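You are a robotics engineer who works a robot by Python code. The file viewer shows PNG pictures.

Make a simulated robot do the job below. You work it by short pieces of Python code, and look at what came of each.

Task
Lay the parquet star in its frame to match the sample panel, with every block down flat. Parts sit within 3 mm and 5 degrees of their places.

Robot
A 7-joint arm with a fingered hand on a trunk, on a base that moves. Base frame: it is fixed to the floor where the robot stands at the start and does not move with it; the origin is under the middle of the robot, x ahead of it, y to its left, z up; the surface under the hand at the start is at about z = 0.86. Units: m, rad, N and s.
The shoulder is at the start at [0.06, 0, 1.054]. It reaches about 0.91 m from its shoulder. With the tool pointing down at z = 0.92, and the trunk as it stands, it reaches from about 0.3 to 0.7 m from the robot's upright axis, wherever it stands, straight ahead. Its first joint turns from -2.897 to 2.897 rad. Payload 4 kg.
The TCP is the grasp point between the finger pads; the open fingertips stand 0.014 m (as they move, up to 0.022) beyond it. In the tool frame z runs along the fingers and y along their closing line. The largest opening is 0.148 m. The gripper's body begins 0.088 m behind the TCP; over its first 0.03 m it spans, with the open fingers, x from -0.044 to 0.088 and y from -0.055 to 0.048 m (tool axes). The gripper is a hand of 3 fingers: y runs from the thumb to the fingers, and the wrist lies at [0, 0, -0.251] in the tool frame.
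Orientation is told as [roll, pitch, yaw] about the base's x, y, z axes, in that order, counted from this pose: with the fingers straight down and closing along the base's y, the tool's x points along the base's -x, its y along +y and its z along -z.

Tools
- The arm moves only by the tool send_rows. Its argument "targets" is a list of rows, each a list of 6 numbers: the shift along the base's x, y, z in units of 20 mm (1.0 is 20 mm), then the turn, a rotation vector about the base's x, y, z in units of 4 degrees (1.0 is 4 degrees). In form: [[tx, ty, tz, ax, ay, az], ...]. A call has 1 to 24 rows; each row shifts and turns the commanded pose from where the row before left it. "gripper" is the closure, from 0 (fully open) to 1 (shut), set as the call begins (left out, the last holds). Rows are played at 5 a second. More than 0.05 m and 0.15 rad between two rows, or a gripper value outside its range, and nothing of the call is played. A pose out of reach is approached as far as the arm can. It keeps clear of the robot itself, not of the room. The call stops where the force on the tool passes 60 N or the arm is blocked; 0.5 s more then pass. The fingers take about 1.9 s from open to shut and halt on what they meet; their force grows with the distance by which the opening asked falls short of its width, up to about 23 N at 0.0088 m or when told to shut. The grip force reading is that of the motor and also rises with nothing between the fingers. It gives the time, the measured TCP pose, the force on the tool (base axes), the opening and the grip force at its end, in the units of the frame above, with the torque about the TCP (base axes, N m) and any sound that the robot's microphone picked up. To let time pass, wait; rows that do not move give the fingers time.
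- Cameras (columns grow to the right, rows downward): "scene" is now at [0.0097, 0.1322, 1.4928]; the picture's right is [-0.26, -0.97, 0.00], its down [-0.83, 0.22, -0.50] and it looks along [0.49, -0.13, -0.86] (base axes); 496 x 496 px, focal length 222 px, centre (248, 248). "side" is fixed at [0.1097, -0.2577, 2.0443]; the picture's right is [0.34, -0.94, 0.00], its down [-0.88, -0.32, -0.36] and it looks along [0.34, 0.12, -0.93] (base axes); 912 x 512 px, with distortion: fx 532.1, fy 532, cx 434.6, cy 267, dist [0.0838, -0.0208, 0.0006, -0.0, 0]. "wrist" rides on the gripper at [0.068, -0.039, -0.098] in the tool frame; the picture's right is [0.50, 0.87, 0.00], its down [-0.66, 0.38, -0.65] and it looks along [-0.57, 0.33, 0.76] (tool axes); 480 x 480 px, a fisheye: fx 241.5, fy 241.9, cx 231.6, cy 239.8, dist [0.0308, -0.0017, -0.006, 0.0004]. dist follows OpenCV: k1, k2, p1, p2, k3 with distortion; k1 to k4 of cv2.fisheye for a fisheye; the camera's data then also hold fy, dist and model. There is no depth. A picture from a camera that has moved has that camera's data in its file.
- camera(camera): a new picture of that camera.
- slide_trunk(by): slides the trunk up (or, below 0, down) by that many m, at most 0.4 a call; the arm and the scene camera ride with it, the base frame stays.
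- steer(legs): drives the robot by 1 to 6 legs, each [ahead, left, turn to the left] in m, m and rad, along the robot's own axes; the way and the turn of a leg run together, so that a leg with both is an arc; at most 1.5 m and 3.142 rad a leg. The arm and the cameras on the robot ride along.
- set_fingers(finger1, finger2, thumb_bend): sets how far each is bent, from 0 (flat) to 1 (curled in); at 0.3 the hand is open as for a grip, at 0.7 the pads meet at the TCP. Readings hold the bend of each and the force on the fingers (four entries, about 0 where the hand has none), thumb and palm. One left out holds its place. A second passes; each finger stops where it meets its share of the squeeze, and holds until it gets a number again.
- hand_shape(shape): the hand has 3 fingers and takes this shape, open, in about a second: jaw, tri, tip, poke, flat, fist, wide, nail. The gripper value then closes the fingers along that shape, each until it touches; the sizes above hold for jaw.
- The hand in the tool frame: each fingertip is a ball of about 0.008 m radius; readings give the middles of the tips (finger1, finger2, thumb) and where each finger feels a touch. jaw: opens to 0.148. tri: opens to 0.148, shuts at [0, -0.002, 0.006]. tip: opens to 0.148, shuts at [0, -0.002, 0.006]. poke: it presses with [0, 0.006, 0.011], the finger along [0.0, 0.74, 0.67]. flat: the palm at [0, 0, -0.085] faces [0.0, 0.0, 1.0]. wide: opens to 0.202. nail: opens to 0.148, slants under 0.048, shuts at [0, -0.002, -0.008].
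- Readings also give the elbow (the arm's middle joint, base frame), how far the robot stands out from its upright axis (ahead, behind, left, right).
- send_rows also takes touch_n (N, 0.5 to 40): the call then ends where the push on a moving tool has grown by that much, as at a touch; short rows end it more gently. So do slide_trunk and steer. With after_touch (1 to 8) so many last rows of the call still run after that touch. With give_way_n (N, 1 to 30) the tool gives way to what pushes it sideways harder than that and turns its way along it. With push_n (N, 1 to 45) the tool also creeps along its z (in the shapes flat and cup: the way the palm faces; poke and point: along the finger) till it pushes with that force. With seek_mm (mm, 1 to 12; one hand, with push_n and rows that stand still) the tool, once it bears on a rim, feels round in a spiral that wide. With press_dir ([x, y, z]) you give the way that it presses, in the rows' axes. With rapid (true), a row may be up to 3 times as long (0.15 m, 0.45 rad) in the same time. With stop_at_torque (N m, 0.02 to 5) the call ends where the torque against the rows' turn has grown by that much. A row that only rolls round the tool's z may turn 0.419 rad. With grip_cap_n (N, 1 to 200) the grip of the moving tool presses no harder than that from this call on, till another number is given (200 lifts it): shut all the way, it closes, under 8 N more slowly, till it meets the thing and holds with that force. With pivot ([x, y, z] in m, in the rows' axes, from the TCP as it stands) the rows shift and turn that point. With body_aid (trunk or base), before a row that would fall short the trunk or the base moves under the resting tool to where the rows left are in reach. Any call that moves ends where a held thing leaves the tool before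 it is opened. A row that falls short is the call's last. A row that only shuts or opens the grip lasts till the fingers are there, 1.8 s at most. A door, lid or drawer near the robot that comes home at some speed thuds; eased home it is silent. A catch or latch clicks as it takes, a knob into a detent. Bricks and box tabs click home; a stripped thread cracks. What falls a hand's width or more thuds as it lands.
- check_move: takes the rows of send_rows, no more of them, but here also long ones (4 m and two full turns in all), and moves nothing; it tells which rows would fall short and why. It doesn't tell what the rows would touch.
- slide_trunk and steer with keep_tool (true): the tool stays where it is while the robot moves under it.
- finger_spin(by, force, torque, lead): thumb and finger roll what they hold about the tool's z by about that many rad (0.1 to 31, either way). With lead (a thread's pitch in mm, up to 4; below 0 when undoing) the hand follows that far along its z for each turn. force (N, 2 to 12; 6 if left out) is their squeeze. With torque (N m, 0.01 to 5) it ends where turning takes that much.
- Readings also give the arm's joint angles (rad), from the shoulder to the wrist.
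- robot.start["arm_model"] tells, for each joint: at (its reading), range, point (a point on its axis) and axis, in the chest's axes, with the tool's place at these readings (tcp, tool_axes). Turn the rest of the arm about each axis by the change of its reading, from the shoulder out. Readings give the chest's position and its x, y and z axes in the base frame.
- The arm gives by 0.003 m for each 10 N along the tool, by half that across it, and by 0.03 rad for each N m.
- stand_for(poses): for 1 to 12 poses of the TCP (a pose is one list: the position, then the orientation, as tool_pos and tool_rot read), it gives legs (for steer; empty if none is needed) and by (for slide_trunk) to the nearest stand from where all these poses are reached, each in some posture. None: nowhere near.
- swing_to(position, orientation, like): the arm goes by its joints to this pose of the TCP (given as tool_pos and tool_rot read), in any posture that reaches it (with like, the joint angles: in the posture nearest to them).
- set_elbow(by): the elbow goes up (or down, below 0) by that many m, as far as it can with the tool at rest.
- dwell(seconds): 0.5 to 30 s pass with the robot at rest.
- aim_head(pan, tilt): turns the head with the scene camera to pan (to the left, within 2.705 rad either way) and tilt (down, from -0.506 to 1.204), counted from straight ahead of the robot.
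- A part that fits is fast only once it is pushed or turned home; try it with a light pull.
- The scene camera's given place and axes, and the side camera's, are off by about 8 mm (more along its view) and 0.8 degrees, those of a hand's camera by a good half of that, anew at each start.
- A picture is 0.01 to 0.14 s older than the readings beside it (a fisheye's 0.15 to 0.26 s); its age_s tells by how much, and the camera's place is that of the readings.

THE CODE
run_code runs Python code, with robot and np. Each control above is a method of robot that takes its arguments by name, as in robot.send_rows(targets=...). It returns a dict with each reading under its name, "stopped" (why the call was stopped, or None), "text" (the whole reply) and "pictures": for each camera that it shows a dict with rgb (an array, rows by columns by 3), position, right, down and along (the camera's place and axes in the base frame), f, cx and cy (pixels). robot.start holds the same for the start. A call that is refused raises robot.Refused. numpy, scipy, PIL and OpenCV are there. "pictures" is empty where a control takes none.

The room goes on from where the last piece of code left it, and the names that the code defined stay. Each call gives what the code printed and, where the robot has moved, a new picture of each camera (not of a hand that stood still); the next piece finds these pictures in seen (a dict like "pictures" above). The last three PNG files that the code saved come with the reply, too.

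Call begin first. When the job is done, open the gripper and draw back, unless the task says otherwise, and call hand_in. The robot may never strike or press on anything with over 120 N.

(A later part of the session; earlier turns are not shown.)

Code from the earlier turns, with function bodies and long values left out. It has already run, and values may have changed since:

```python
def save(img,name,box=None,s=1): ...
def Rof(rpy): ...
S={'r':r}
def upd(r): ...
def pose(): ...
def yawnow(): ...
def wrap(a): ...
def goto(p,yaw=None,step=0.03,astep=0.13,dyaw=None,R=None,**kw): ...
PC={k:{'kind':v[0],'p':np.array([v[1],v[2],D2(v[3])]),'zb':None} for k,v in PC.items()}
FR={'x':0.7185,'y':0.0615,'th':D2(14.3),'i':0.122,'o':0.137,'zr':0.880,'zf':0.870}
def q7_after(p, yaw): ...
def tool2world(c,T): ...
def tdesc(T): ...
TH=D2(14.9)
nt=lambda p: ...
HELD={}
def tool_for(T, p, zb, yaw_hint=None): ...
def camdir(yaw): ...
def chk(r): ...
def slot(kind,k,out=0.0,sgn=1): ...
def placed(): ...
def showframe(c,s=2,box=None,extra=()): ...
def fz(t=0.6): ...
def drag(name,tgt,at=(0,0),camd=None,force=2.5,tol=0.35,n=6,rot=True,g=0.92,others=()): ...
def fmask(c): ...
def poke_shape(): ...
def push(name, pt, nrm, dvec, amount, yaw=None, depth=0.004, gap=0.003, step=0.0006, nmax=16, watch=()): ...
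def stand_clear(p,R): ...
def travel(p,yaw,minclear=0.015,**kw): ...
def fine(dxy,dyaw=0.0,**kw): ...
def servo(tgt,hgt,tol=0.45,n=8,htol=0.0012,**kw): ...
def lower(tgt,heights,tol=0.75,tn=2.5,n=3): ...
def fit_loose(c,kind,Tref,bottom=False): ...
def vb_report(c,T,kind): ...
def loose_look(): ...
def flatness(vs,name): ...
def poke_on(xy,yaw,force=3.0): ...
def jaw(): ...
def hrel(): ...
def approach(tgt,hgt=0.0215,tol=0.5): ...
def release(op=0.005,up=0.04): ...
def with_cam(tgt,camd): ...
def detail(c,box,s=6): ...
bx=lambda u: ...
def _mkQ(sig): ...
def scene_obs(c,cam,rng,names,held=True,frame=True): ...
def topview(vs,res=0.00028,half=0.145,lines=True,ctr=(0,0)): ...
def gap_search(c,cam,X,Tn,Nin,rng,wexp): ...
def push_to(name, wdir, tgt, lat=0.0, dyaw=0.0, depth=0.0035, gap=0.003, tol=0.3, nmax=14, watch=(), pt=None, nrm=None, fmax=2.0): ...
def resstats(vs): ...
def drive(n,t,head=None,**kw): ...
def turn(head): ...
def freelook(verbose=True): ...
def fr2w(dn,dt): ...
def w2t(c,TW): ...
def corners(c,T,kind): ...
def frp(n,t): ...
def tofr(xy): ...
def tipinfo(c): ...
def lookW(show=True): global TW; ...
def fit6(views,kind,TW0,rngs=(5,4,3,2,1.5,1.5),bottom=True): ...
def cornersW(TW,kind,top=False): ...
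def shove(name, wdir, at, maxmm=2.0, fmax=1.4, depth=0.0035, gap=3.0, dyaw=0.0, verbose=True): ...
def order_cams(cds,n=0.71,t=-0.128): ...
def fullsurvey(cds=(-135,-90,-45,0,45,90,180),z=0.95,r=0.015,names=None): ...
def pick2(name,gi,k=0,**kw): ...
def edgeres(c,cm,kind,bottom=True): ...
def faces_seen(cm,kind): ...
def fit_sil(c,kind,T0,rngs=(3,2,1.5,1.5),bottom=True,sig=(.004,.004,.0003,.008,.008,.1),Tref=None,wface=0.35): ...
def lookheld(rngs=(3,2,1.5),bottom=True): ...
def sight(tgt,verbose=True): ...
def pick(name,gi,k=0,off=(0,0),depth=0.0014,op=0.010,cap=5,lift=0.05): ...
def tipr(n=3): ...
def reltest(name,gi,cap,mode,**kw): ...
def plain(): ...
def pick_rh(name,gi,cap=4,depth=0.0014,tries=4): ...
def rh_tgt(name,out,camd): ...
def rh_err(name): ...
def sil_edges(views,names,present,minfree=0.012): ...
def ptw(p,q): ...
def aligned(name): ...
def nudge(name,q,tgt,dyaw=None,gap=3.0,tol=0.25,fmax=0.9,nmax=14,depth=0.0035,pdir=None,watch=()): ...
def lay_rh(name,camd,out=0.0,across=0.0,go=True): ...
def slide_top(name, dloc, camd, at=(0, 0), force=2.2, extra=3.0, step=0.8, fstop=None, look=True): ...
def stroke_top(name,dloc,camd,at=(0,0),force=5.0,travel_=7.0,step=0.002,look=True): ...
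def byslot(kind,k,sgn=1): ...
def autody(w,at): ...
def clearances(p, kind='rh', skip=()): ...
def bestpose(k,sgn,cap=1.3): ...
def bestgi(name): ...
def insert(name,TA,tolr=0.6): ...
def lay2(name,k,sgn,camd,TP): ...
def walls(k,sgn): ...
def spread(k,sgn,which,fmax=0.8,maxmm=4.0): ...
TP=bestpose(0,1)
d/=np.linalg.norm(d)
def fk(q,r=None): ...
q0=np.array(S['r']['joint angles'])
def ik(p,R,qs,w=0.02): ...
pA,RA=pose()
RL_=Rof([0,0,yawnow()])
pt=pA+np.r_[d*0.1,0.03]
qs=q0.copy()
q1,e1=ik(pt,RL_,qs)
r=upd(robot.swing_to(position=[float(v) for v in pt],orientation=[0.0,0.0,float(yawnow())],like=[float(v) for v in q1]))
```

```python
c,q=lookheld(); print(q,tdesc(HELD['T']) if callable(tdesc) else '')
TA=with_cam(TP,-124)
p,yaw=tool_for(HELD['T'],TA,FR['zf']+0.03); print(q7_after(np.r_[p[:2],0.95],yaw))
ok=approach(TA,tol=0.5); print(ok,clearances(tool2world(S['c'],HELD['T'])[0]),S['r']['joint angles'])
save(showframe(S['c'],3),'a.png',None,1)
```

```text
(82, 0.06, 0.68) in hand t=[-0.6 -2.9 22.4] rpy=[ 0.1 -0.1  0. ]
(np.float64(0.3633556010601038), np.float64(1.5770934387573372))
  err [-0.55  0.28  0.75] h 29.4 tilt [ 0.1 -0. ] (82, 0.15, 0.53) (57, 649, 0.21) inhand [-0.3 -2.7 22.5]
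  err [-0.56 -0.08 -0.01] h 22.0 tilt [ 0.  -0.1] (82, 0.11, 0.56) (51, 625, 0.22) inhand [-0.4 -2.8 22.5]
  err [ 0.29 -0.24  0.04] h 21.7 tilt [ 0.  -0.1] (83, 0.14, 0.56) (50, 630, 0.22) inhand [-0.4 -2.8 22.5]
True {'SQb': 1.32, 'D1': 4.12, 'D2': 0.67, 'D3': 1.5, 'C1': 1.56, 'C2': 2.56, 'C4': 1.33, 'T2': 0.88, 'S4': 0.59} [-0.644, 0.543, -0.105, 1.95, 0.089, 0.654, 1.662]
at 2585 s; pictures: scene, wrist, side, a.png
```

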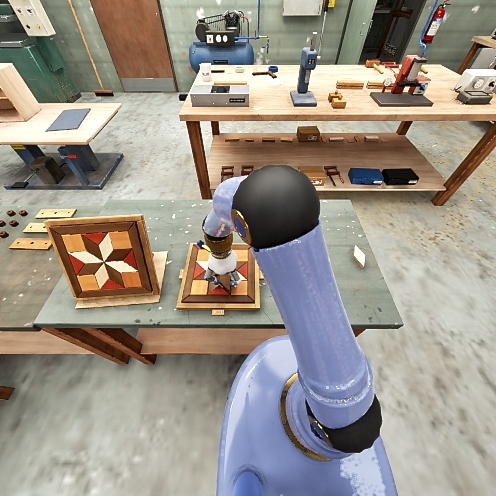

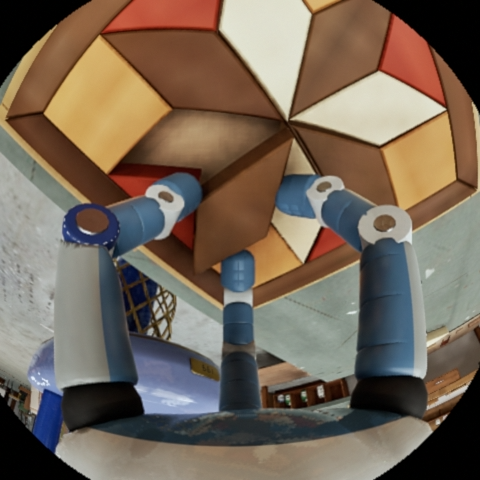

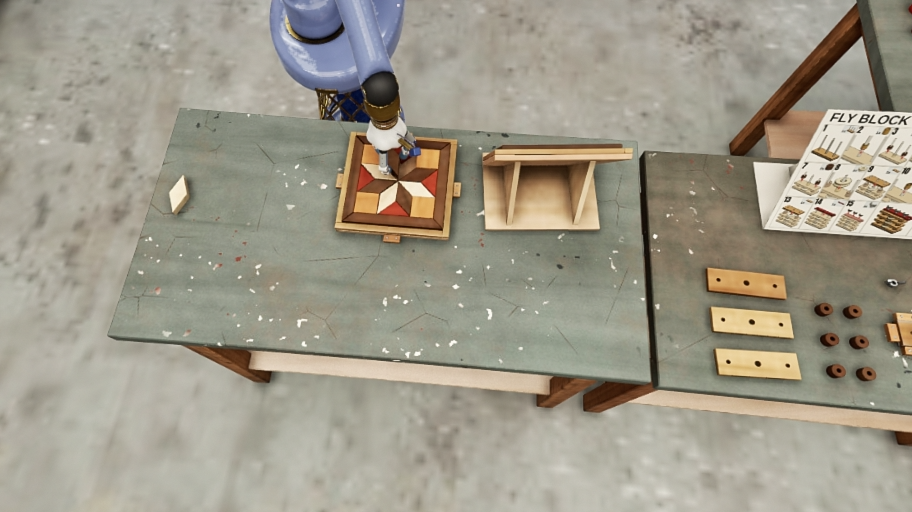

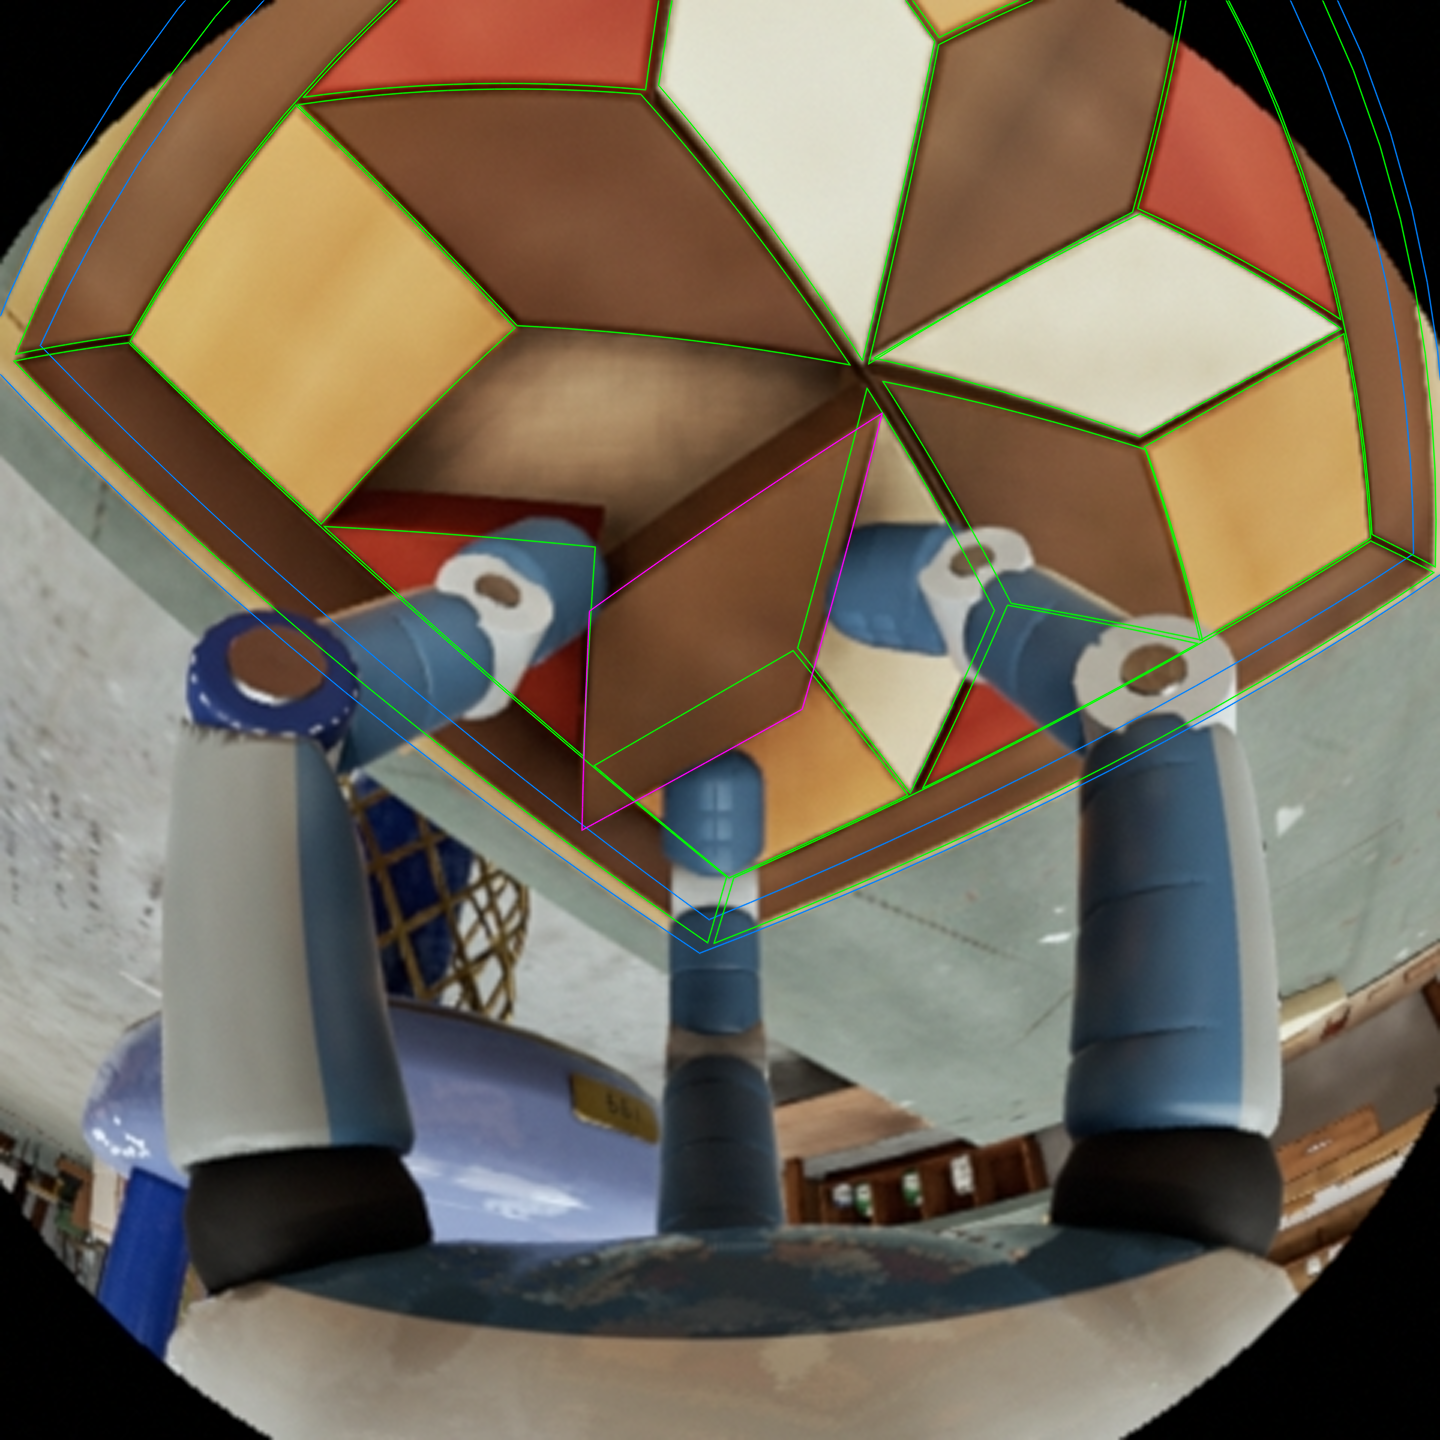

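```python
insert('D4',TA)
```

```text
err [ 0.08 -0.04 -0.01] h 16.7 tilt [ 0.  -0.1] (62, 0.23, 0.57) (50, 597, 0.22) inhand [-0.4 -2.8 22.4]
  err [-0.04 -0.55 -0.06] h 12.5 tilt [ 0.  -0.1] (61, 0.22, 0.54) (47, 593, 0.23) inhand [-0.4 -2.9 22.4]
True dF [-0.  -0.1  0.1] in-hand change [-0.  -0.1 -0. ] finger change [0. 0. 0.] {'SQb': 1.71, 'D1': 4.03, 'D2': 0.44, 'D3': 1.4, 'C1': 1.2, 'C2': 2.14, 'C4': 1.34, 'T2': 0.91, 'S4': 0.89}
  D4 lies at [ 0.81 -1.73  1.98] free fit: h -2.2 tilt [1.  0.1] (70, 896, 0.22) (83, 0.18)
along, across, deg [ 0.09 -1.91  1.98]
at 2595 s; pictures: scene, wrist, side, a.png
```

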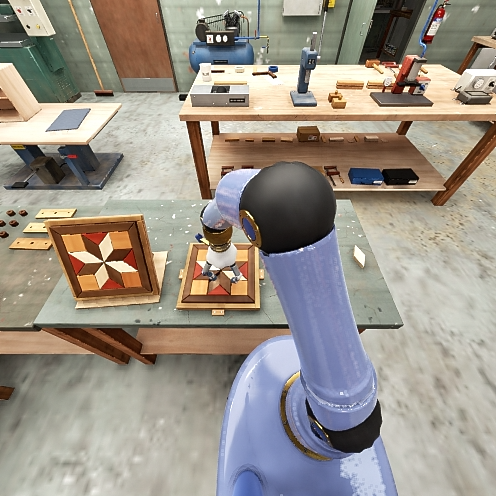

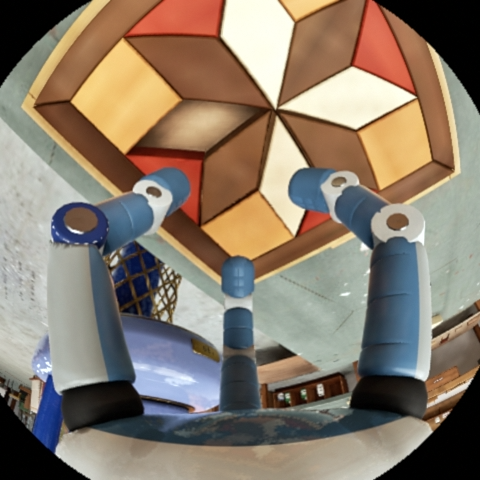

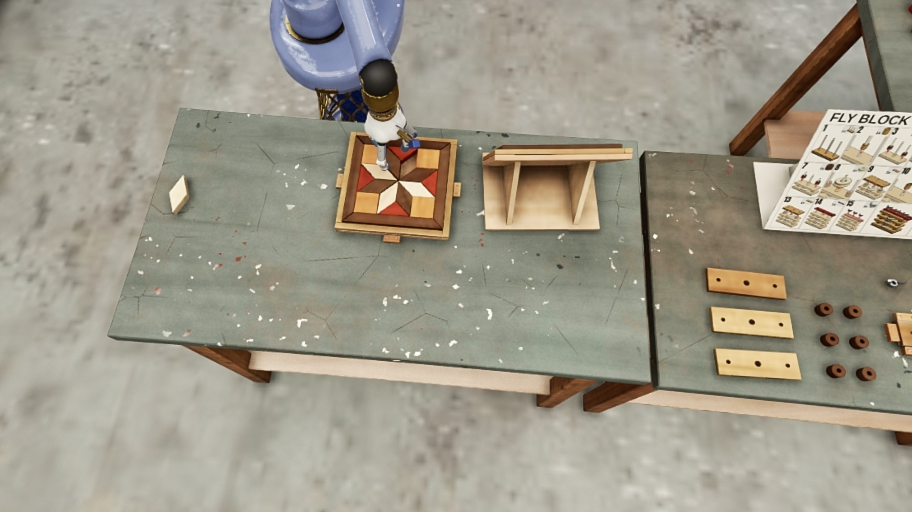

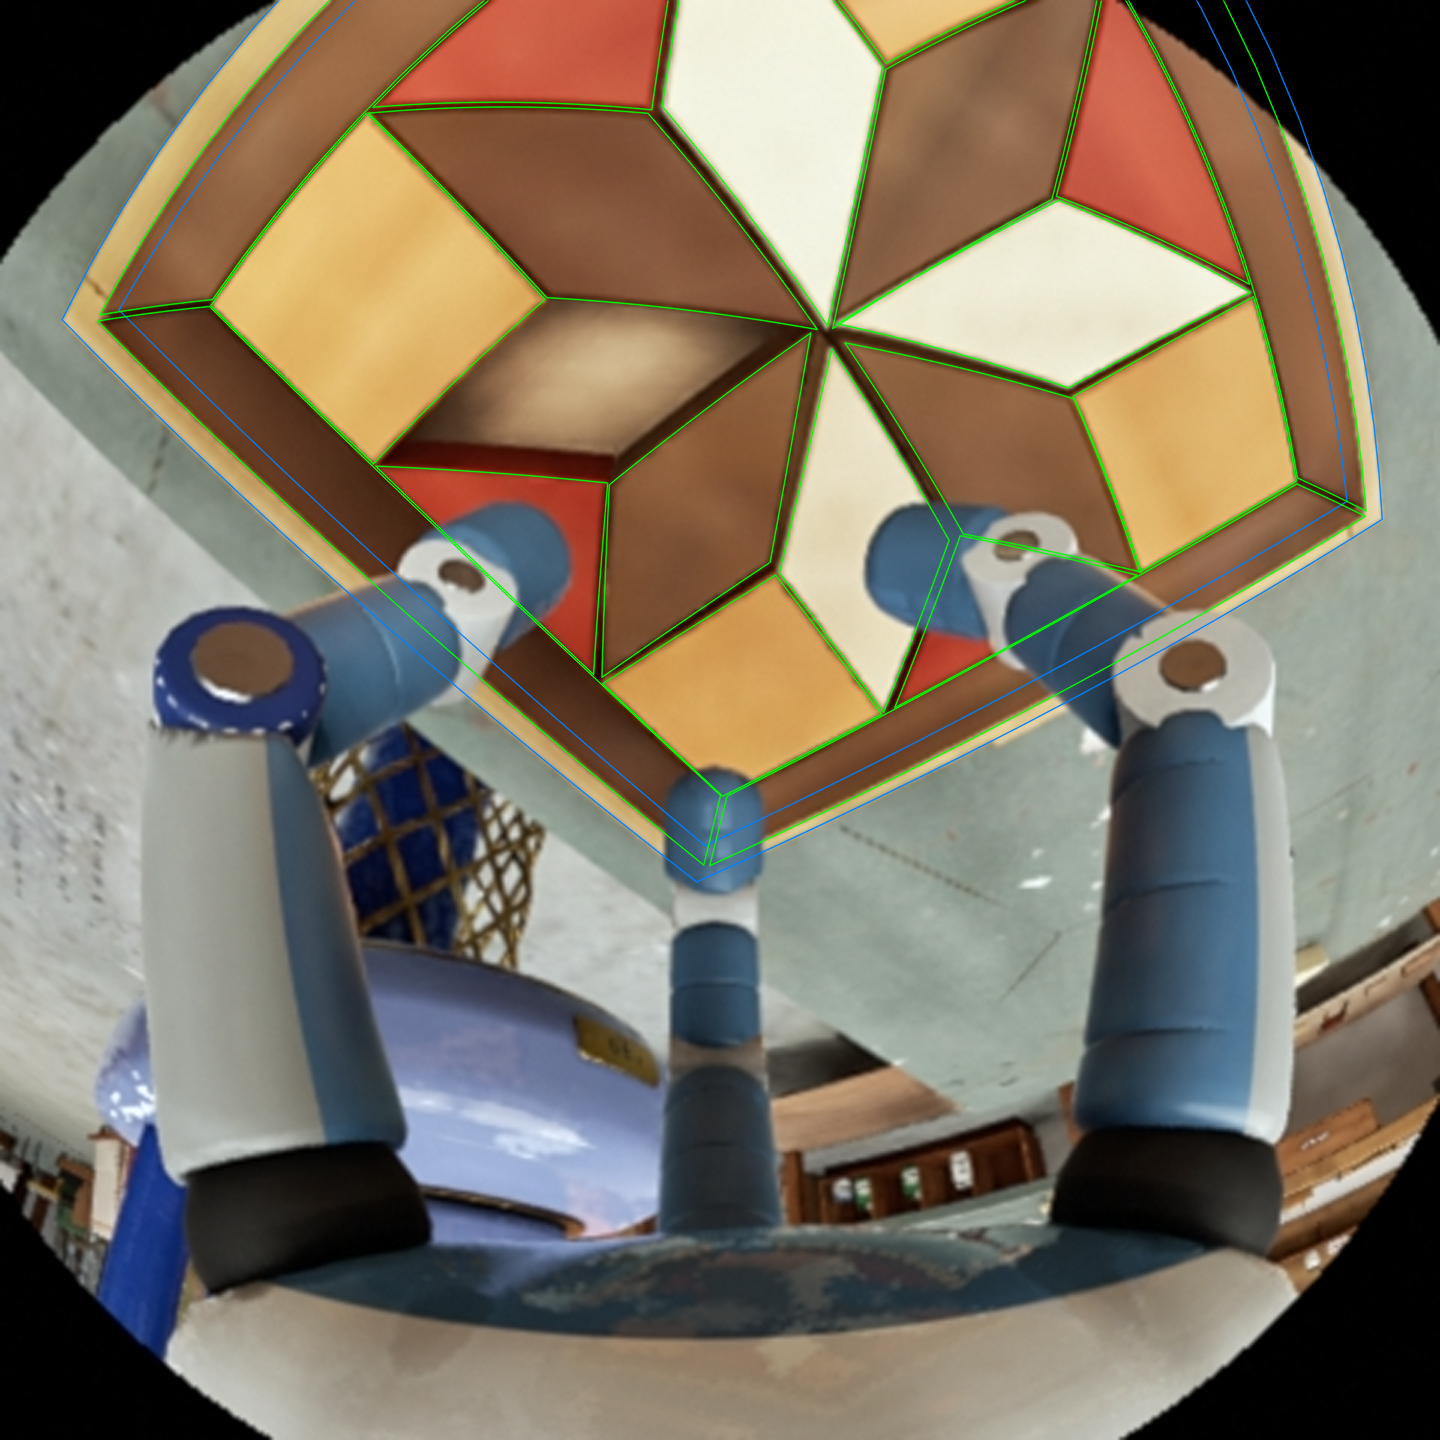

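```python
print(walls(0,-1))
spread(0,-1,['axis'])
print(rh_err('D4'))
```

```text
{'axis': ('D4', array([0., 1.]), array([48.,  5.])), 'tri': ('T2', array([0.70710678, 0.70710678]), array([71.72792206, -9.72792206])), 'diag': ('D2', array([-0.70710678, -0.70710678]), array([ 30.9411255, -36.9411255]))}
  shove D4 [0. 1.] [0.0, 0.0, 0.0, 0.1, 0.2, 0.0, 0.1, 0.5, 1.1] past contact 3.9 now [-2.66 -0.11  2.44] (62, 729, 0.24)
[-2.5   0.92  2.44]
at 2616 s; pictures: scene, wrist, side
```

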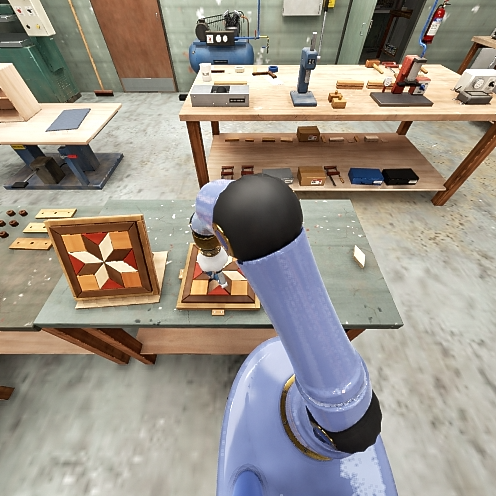

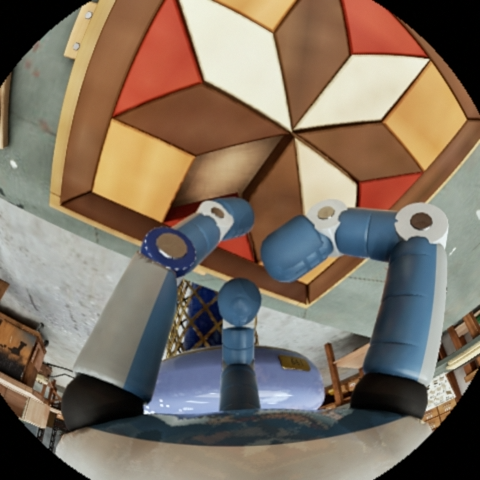

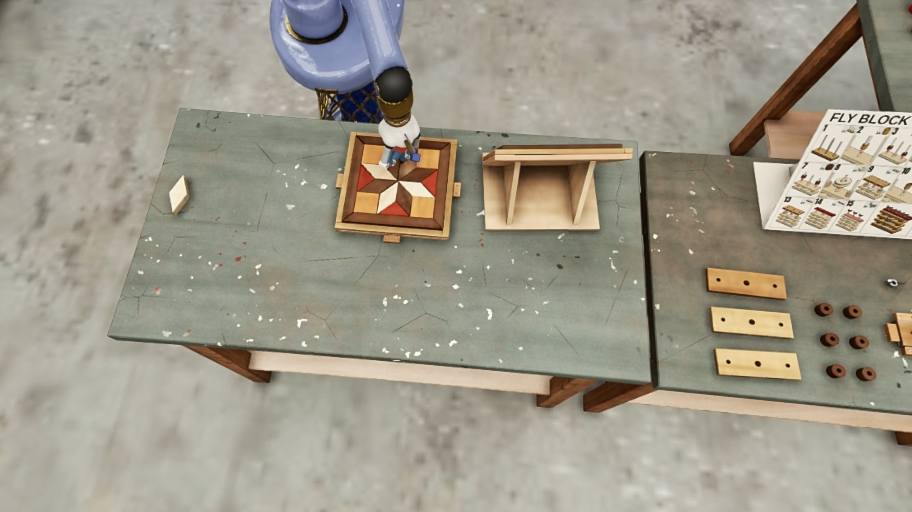

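```python
jaw(); vs=fullsurvey((-135,-90,-45,45,90,180))
print({n:rh_err(n).tolist() for n in PC if PC[n]['kind']=='rh' and n in placed()})
```

```text
med 0.246 7442 SQa[-0.9  0.4 -0. ] SQb[0.7 0.8 0.1] SQc[ 0.7 -0.8  0.1] SQd[-0.7 -0.8  0.1] D1[-1.8  1.4  0.1] D2[ 1.3 -1.7  1. ] D3[-0.3 -1.1 -0.5] D4[0.3 1.2 0.4] C1[-0.9 -0.9 -0.3] C2[-1.5 -1.  -1.1] C4[ 0.7  1.1 -0.3] T1[ 0.6 -0.8 -0. ] T2[ 0.6 -1.8  0. ] T3[-0.9 -1.4 -0. ] T4[-1.7  0.8  0.1] S1[-0.7 -0.6  0.2] S2[-0.6  0.4  0.1] S3[-0.8 -0.5  0.2] S4[ 0.2 -0.7 -0.1]
{'D1': [2.01, 1.11, 0.13], 'D2': [2.02, 0.53, 1.0], 'D3': [0.72, 0.86, -0.5], 'D4': [0.75, 0.97, 0.43], 'C1': [1.19, -0.46, -0.27], 'C2': [1.0, 1.5, -1.12], 'C4': [1.32, -0.22, -0.27]}
at 2632 s; pictures: scene, wrist, side
```

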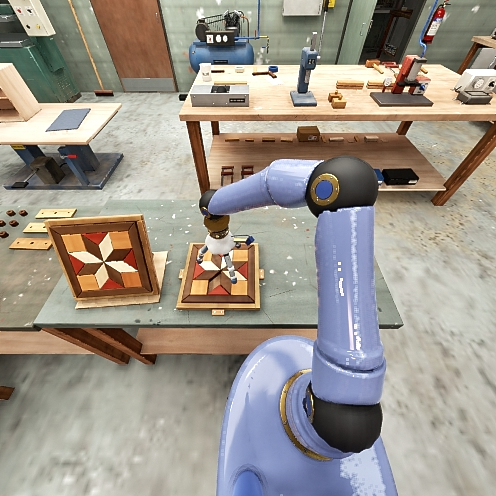

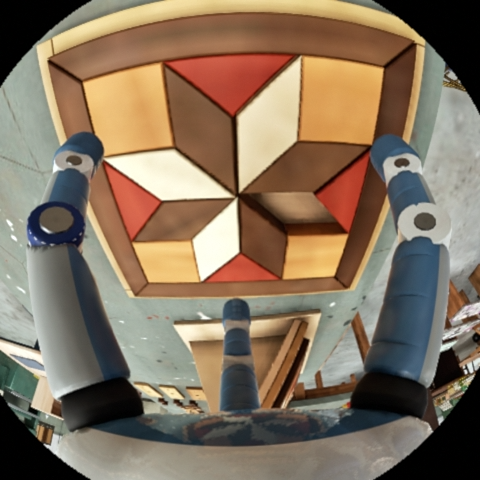

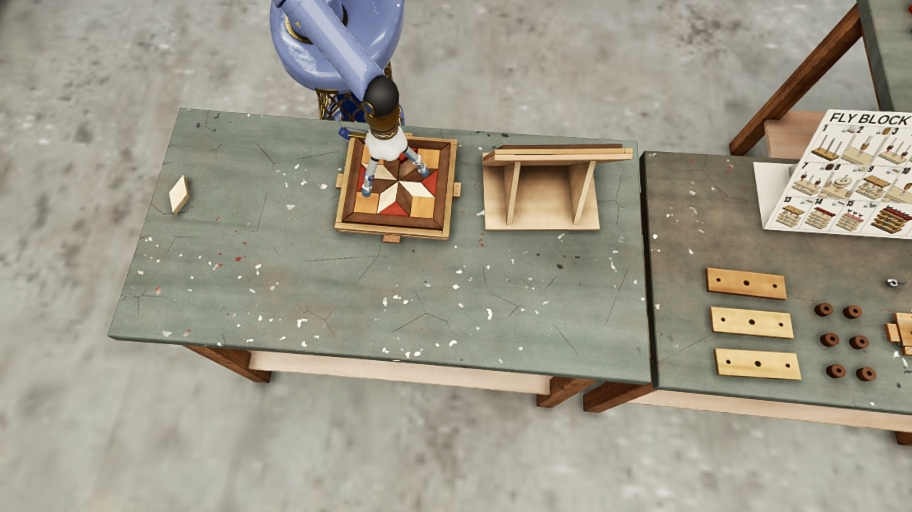

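```python
bestpose(0,-1)
spread(0,-1,['tri','diag'])
jaw(); vs=fullsurvey((-135,-90,-45,45,90,180))
print({n:rh_err(n).tolist() for n in PC if PC[n]['kind']=='rh' and n in placed()})
TP=bestpose(0,-1)
save(topview(vs,0.00028,0.145),'a.png',None,1)
```

```text
best [-0.74 -0.29  0.02] {'SQc': 1.13, 'D1': 1.98, 'D2': -0.06, 'D3': 1.1, 'D4': 1.12, 'C1': 1.12, 'C2': 2.43, 'C4': 1.73, 'T2': -0.05, 'S4': 1.42}
  shove T2 [0.70710678 0.70710678] [0.0, 0.0, 0.0, 0.0, 0.2, 0.2, 0.0, 0.7, 2.3] past contact 3.8 now [0.81 1.38 0.  ] (44, 713, 0.17)
  shove D2 [-0.70710678 -0.70710678] [0.1, 0.0, 0.0, 0.4, 0.3, 0.7, 1.6] past contact 2.6 now [-1.61 -0.87  2.39] (84, 651, 0.24)
  med 0.235 6124 SQa[-0.8  0.3  0. ] SQb[ 0.7  0.8 -0.1] SQc[ 0.7 -0.8  0.4] SQd[-0.8 -0.8  0.3] D1[-2.   1.6  0.6] D2[-1.5 -0.6  2.1] D3[-1.  -0.8  0.8] D4[-0.1  0.9 -0.1] C1[-1.2 -1.1  0.3] C2[-1.2 -0.8 -0.9] C4[ 0.7  1.2 -0.3] T1[-1.2 -0.8  0.1] T2[0.7 1.2 0.1] T3[-0.8 -1.4  0. ] T4[-1.8  0.8  0.1] S1[-0.6 -2.3 -0.4] S2[-0.5  0.4  0.1] S3[-1.  -0.5  0.2] S4[ 0.2 -0.5 -0. ]
{'D1': [2.27, 1.25, 0.55], 'D2': [0.01, -1.6, 2.12], 'D3': [1.2, 0.41, 0.82], 'D4': [0.28, 0.91, -0.11], 'C1': [1.44, -0.66, 0.29], 'C2': [0.83, 1.2, -0.89], 'C4': [1.38, -0.24, -0.29]}
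  best [-0.55  0.    0.03] {'SQc': 1.2, 'D1': 2.13, 'D2': 1.29, 'D3': 1.26, 'D4': 1.01, 'C1': 1.95, 'C2': 2.23, 'C4': 1.6, 'T2': 1.84, 'S4': 1.25}
at 2687 s; pictures: scene, wrist, side, a.png
```

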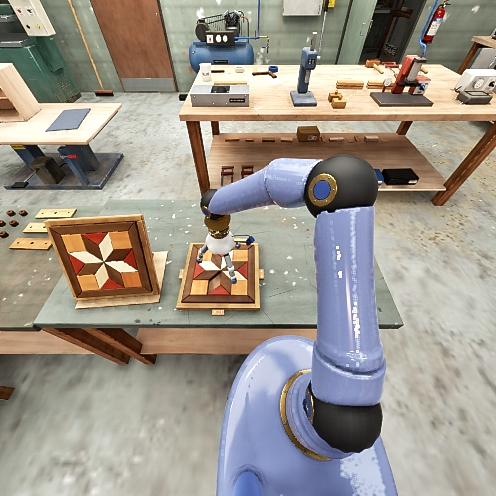

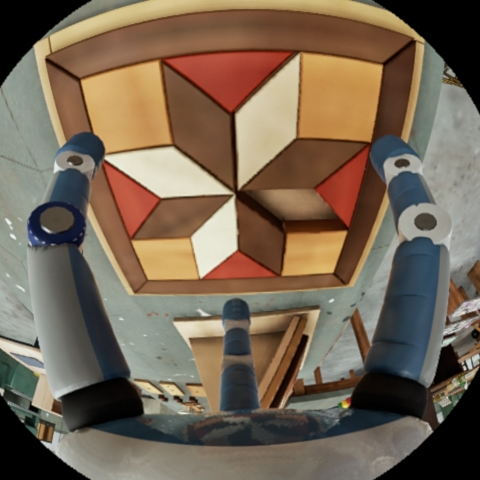

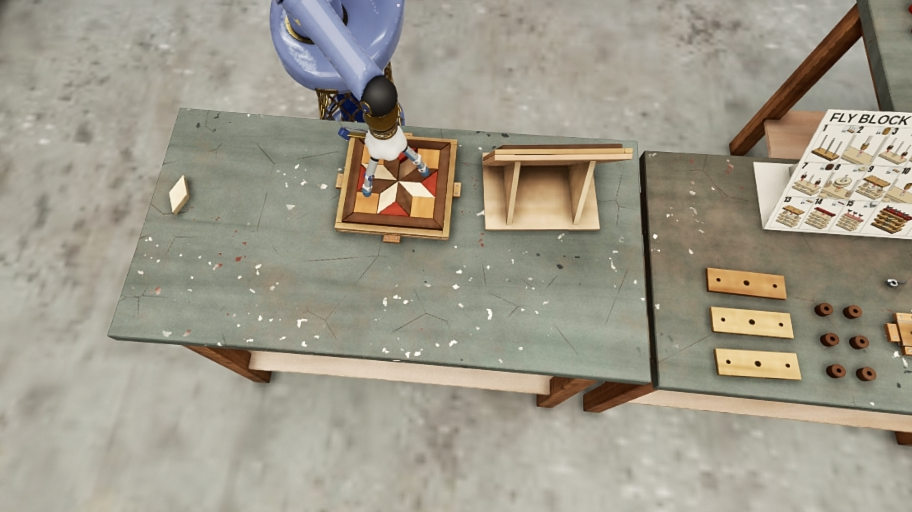

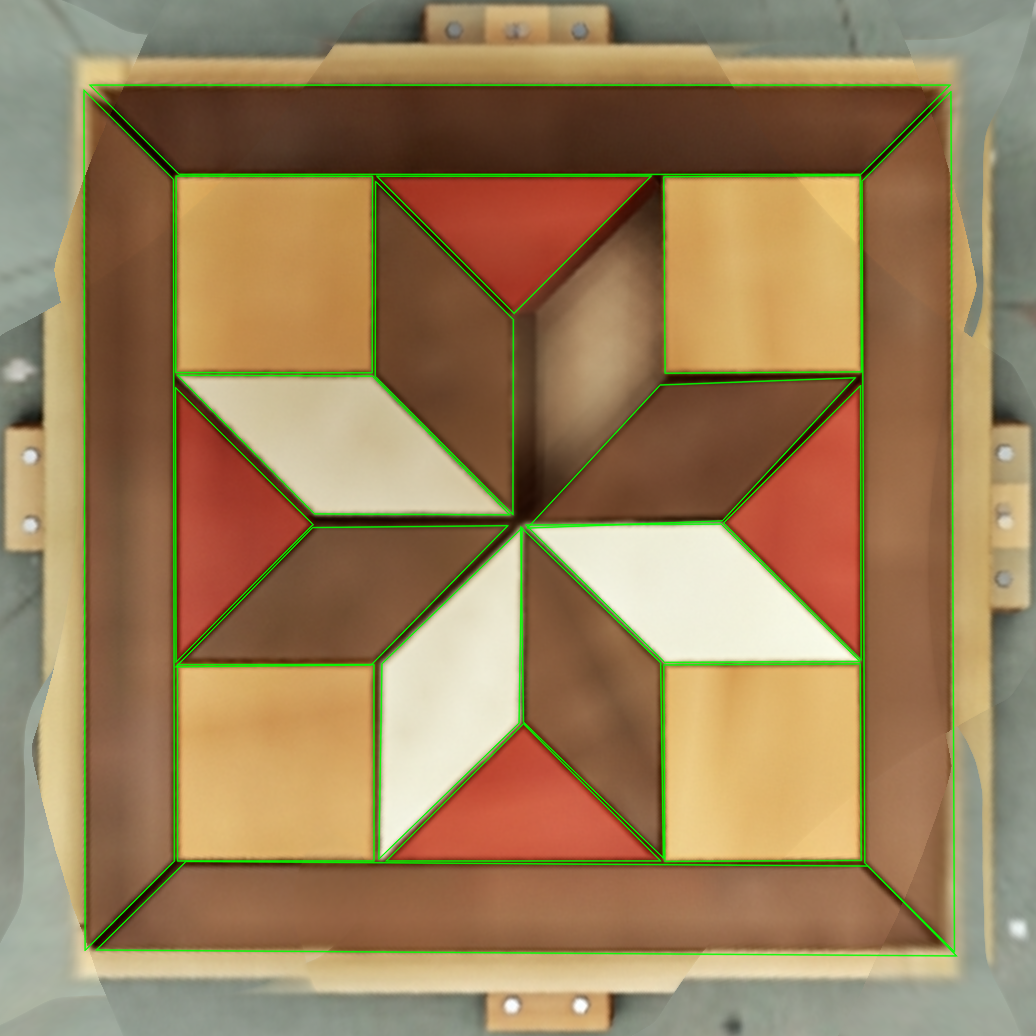

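```python
chk(goto(np.r_[pose()[0][:2],0.955]))
gi=bestgi('C3'); print(gi)
pick_rh('C3',gi,tries=5); PC['C3']['slot']=('rh',0,-1)
print(S['r']['joint angles'],S['r']['finger forces'],tdesc(HELD['T']))
for cd_ in (-169,11):
    TA=with_cam(TP,cd_); p,yaw=tool_for(HELD['T'],TA,FR['zf']+0.03); print(cd_,np.degrees(wrap(camdir(yaw)-TH)),q7_after(np.r_[p[:2],0.95],yaw))
```

```text
C3 {'gi': 0.0, 'k': 0.0, 'yaw': 15.0, 'cam': -146.0, 'clear': 338.2, 'q7': 1.47}
  C3 {'gi': 1.0, 'k': 0.0, 'yaw': -165.0, 'cam': 34.0, 'clear': 356.4, 'q7': -1.67}
0
C3 [511.1 549.9] 15.5 moved [ 0.4 -0.4] (105, 0.23)
  at grip: off [-0.6 -0.1 -0. ] -0.2 (105, 0.13) in hand t=[ 0.7 -2.6 22.6] rpy=[-0.1  0.1 -0.2]
  grip [4.8, 3.6] [3.  3.1 5.8]
  held in hand t=[ 1.1 -3.5 22.6] rpy=[-0.   0.1 -0.2] (86, 0.07, 0.78) ff [3.1 3.1 5.9] r [28.5 28.3 29.8]
  off-centre grip, setting down again
C3 [509.6 549.4] 15.7 moved [-0.7  0.1] (105, 0.18)
  at grip: off [-0.1 -0.5 -0.1] 0.1 (105, 0.1) in hand t=[ 0.3 -3.1 22.7] rpy=[-0.1  0.1  0.1]
  grip [3.9, 4.0] [3.1 3.  5. ]
  held in hand t=[ 1.6 -5.2 22.6] rpy=[ 0.  -0.1 -0.2] (84, 0.1, 0.71) ff [3.1 3.  5. ] r [27.4 24.9 31.7]
  off-centre grip, setting down again
C3 [508.7 545.5] 15.4 moved [ 1.1 -0.8] (105, 0.16)
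  at grip: off [-0.3 -0.5  0. ] 0.2 (105, 0.13) in hand t=[ 0.5 -3.  22.6] rpy=[-0.1  0.1  0.2]
  grip [4.3, 4.2] [2.9 3.2 5.6]
  held in hand t=[ 0.4 -3.5 22.6] rpy=[ 0.1  0.1 -0.6] (86, 0.11, 0.74) ff [3.  3.1 5.7] r [29.1 28.2 30.4]
[0.344, 0.833, -0.29, 1.312, 0.246, 1.031, 0.895] [2.8, 3.1, 0.0, 0.1, 5.7, 0.0] in hand t=[ 0.4 -3.5 22.6] rpy=[ 0.1  0.1 -0.6]
-169 -168.65453690178384 (np.float64(-0.3869827616439583), np.float64(2.423906056393219))
11 11.345463098216145 (np.float64(2.754609891945835), np.float64(-0.7110562875648356))
at 2738 s; pictures: scene, wrist, side
```

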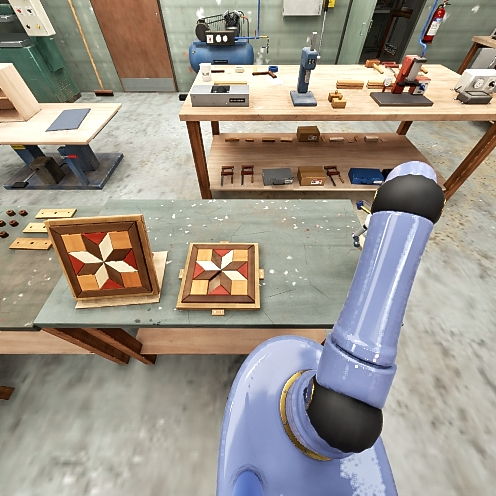

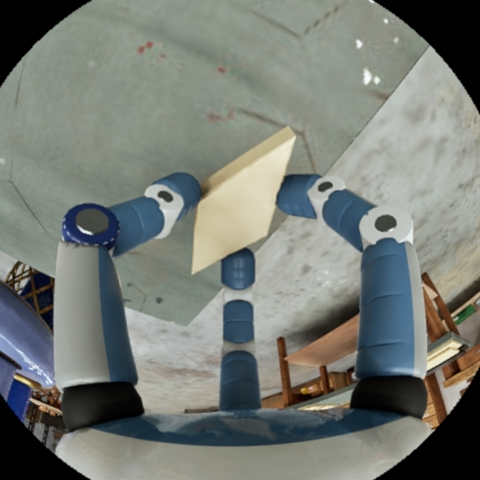

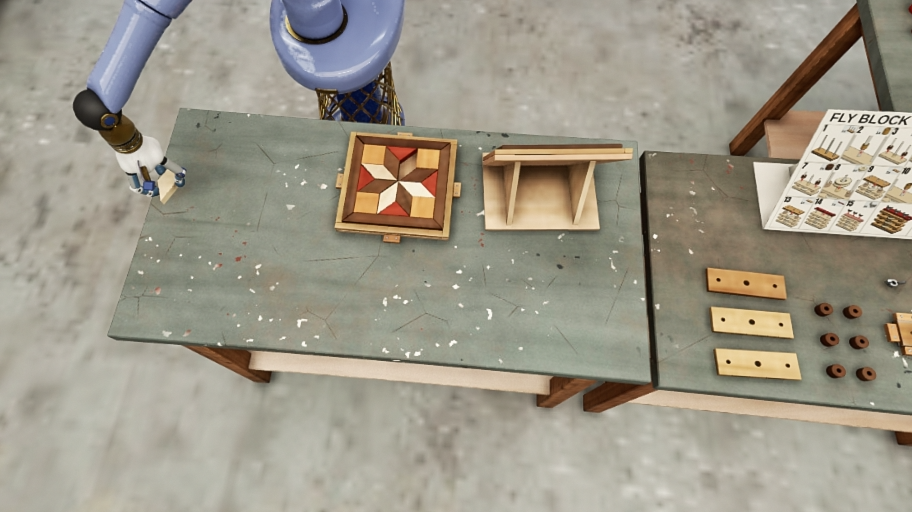

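```python
TA=with_cam(TP,-169); ok=approach(TA,tol=0.5); print(ok,clearances(tool2world(S['c'],HELD['T'])[0]),S['r']['joint angles'])
save(showframe(S['c'],3),'a.png',None,1)
```

```text
err [ 1.27  0.82 -0.35] h 28.7 tilt [ 0.1 -0.2] (87, 0.14, 0.78) (48, 601, 0.21) inhand [ 0.6 -3.6 22.6]
  err [0.25 0.72 0.12] h 21.7 tilt [0.6 0. ] (86, 0.12, 0.74) (51, 588, 0.21) inhand [ 0.5 -3.6 22.5]
  err [ 0.11 -0.51  0.17] h 21.4 tilt [ 0.1 -0.2] (87, 0.15, 0.75) (49, 592, 0.22) inhand [ 0.7 -3.5 22.6]
  err [ 0.03  0.13 -0.34] h 21.6 tilt [ 0.1 -0.2] (87, 0.13, 0.78) (49, 590, 0.2) inhand [ 0.7 -3.6 22.6]
True {'SQc': 1.05, 'D1': 1.7, 'D2': 1.36, 'D3': 1.66, 'D4': 0.73, 'C1': 2.34, 'C2': 2.62, 'C4': 1.19, 'T2': 1.68, 'S4': 1.33} [-0.855, 0.597, -0.284, 1.873, 0.251, 0.705, 2.375]
at 2749 s; pictures: scene, wrist, side, a.png
```

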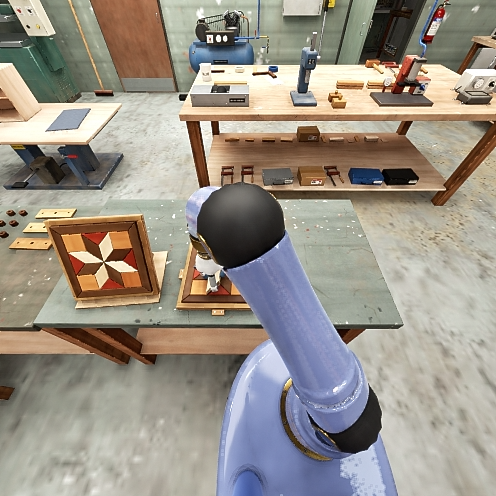

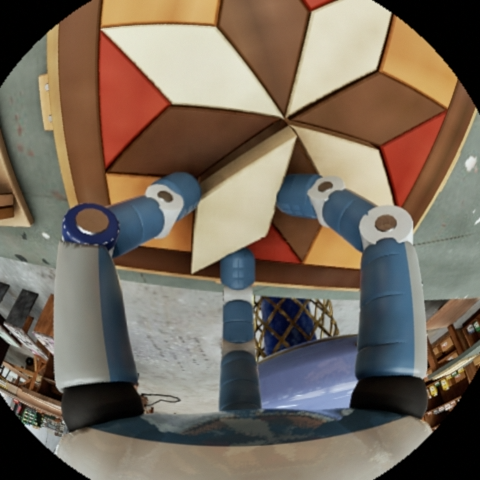

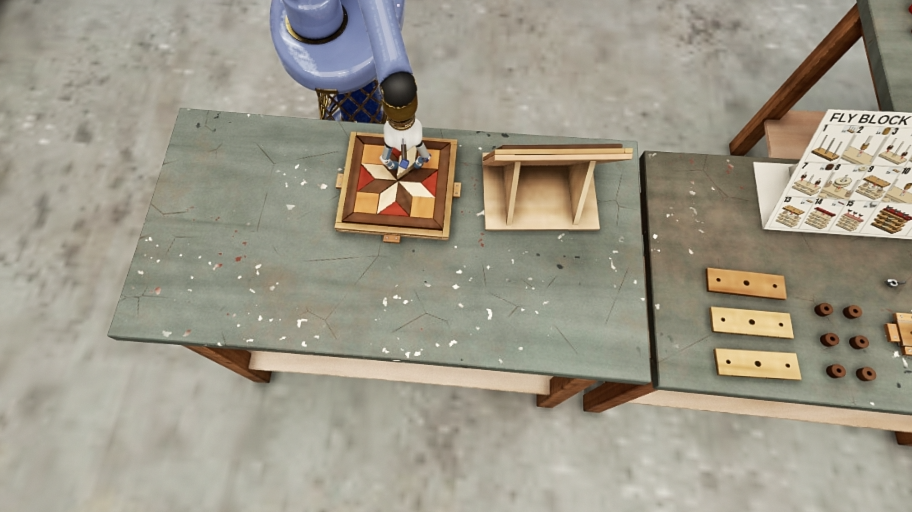

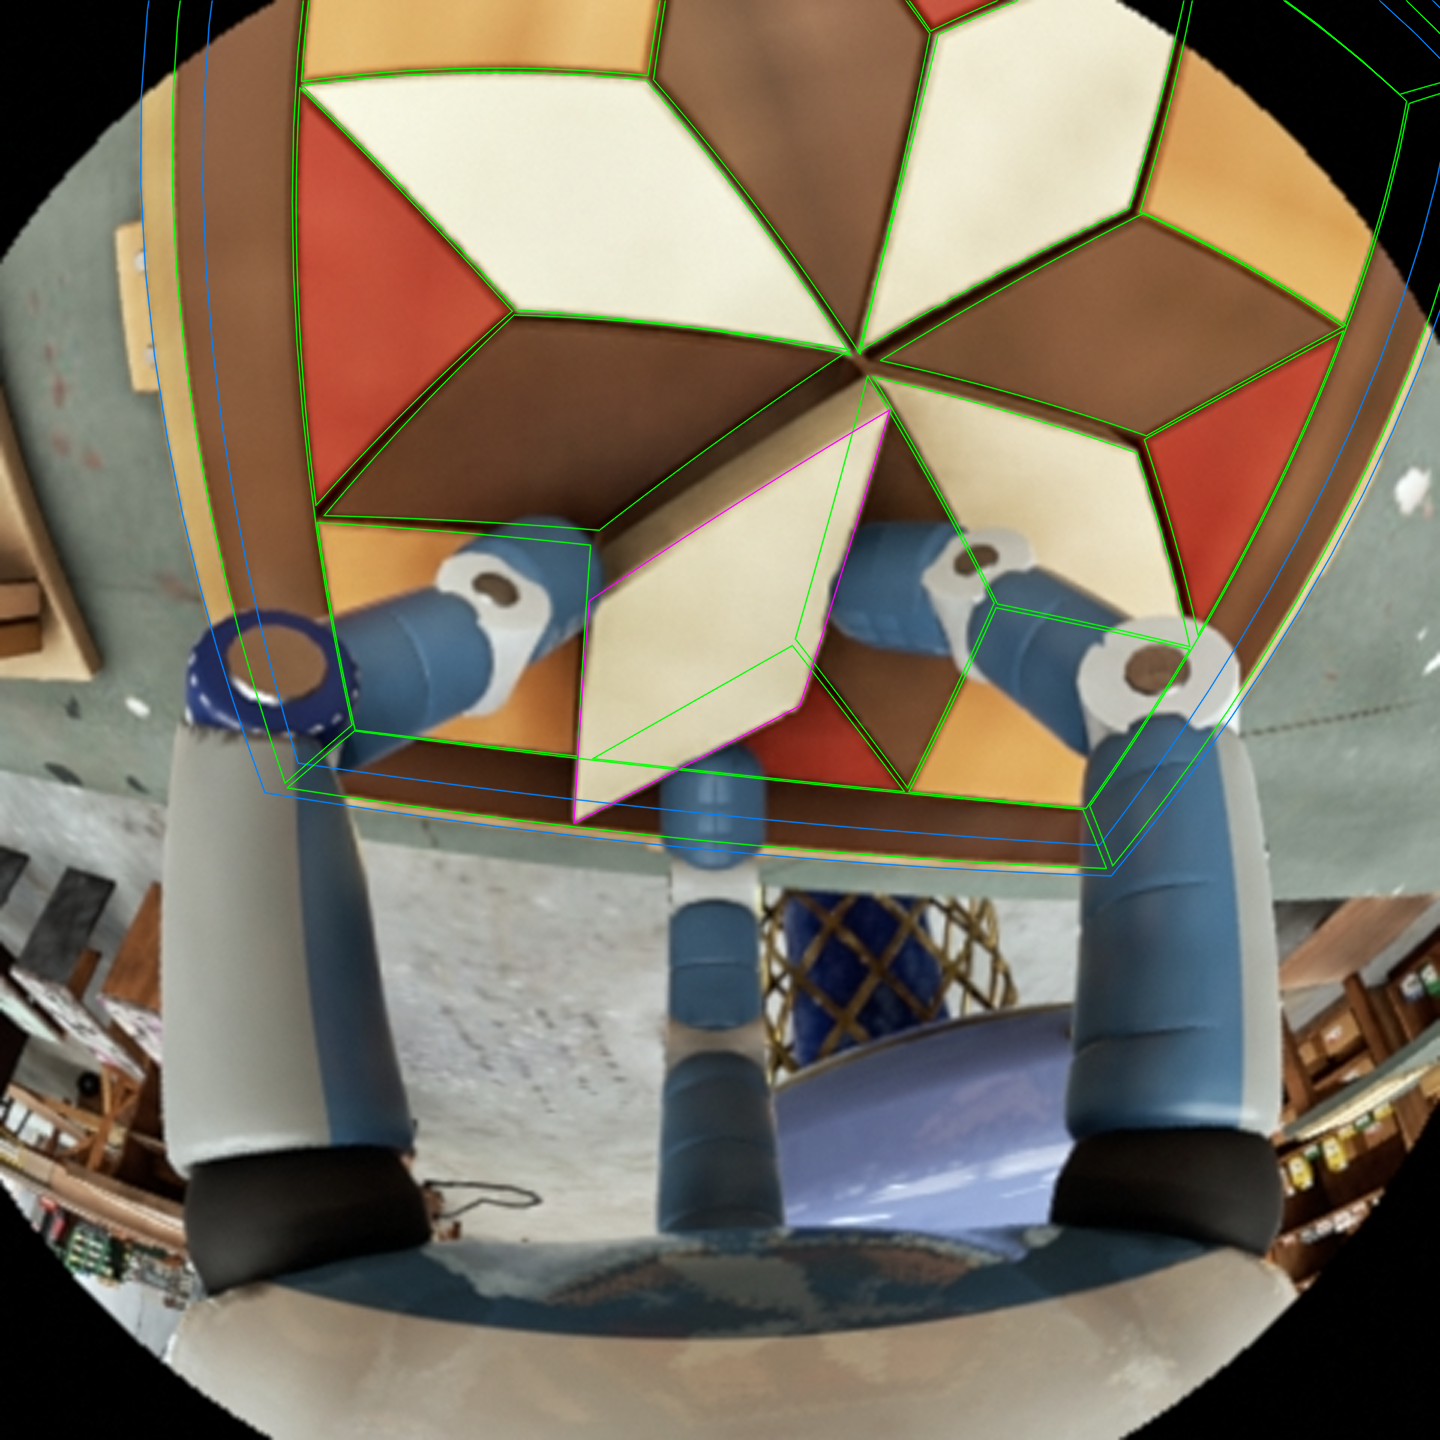

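```python
insert('C3',TA)
```

```text
err [-0.52  0.4  -0.28] h 15.9 tilt [-0.  -0.2] (65, 0.18, 0.76) (51, 577, 0.22) inhand [ 0.8 -3.7 22.5]
  err [0.49 0.2  0.18] h 16.5 tilt [ 0.  -0.2] (65, 0.15, 0.76) (51, 583, 0.2) inhand [ 0.8 -3.7 22.5]
  err [ 0.11 -0.33  0.25] h 12.2 tilt [-0.  -0.2] (66, 0.18, 0.78) (50, 567, 0.23) inhand [ 0.8 -3.7 22.5]
True dF [ 0.1 -0.   0.1] in-hand change [ 0.2 -0.1 -0.1] finger change [ 0.  -0.1  0. ] {'SQc': 1.07, 'D1': 2.68, 'D2': 1.16, 'D3': 1.18, 'D4': 1.31, 'C1': 1.58, 'C2': 1.87, 'C4': 2.14, 'T2': 1.81, 'S4': 1.05}
  C3 lies at [-1.67 -0.35  1.42] free fit: h 1.0 tilt [ 0.1 -0.4] (58, 880, 0.21) (84, 0.1)
along, across, deg [-1.41 -0.96  1.42]
at 2760 s; pictures: scene, wrist, side, a.png
```

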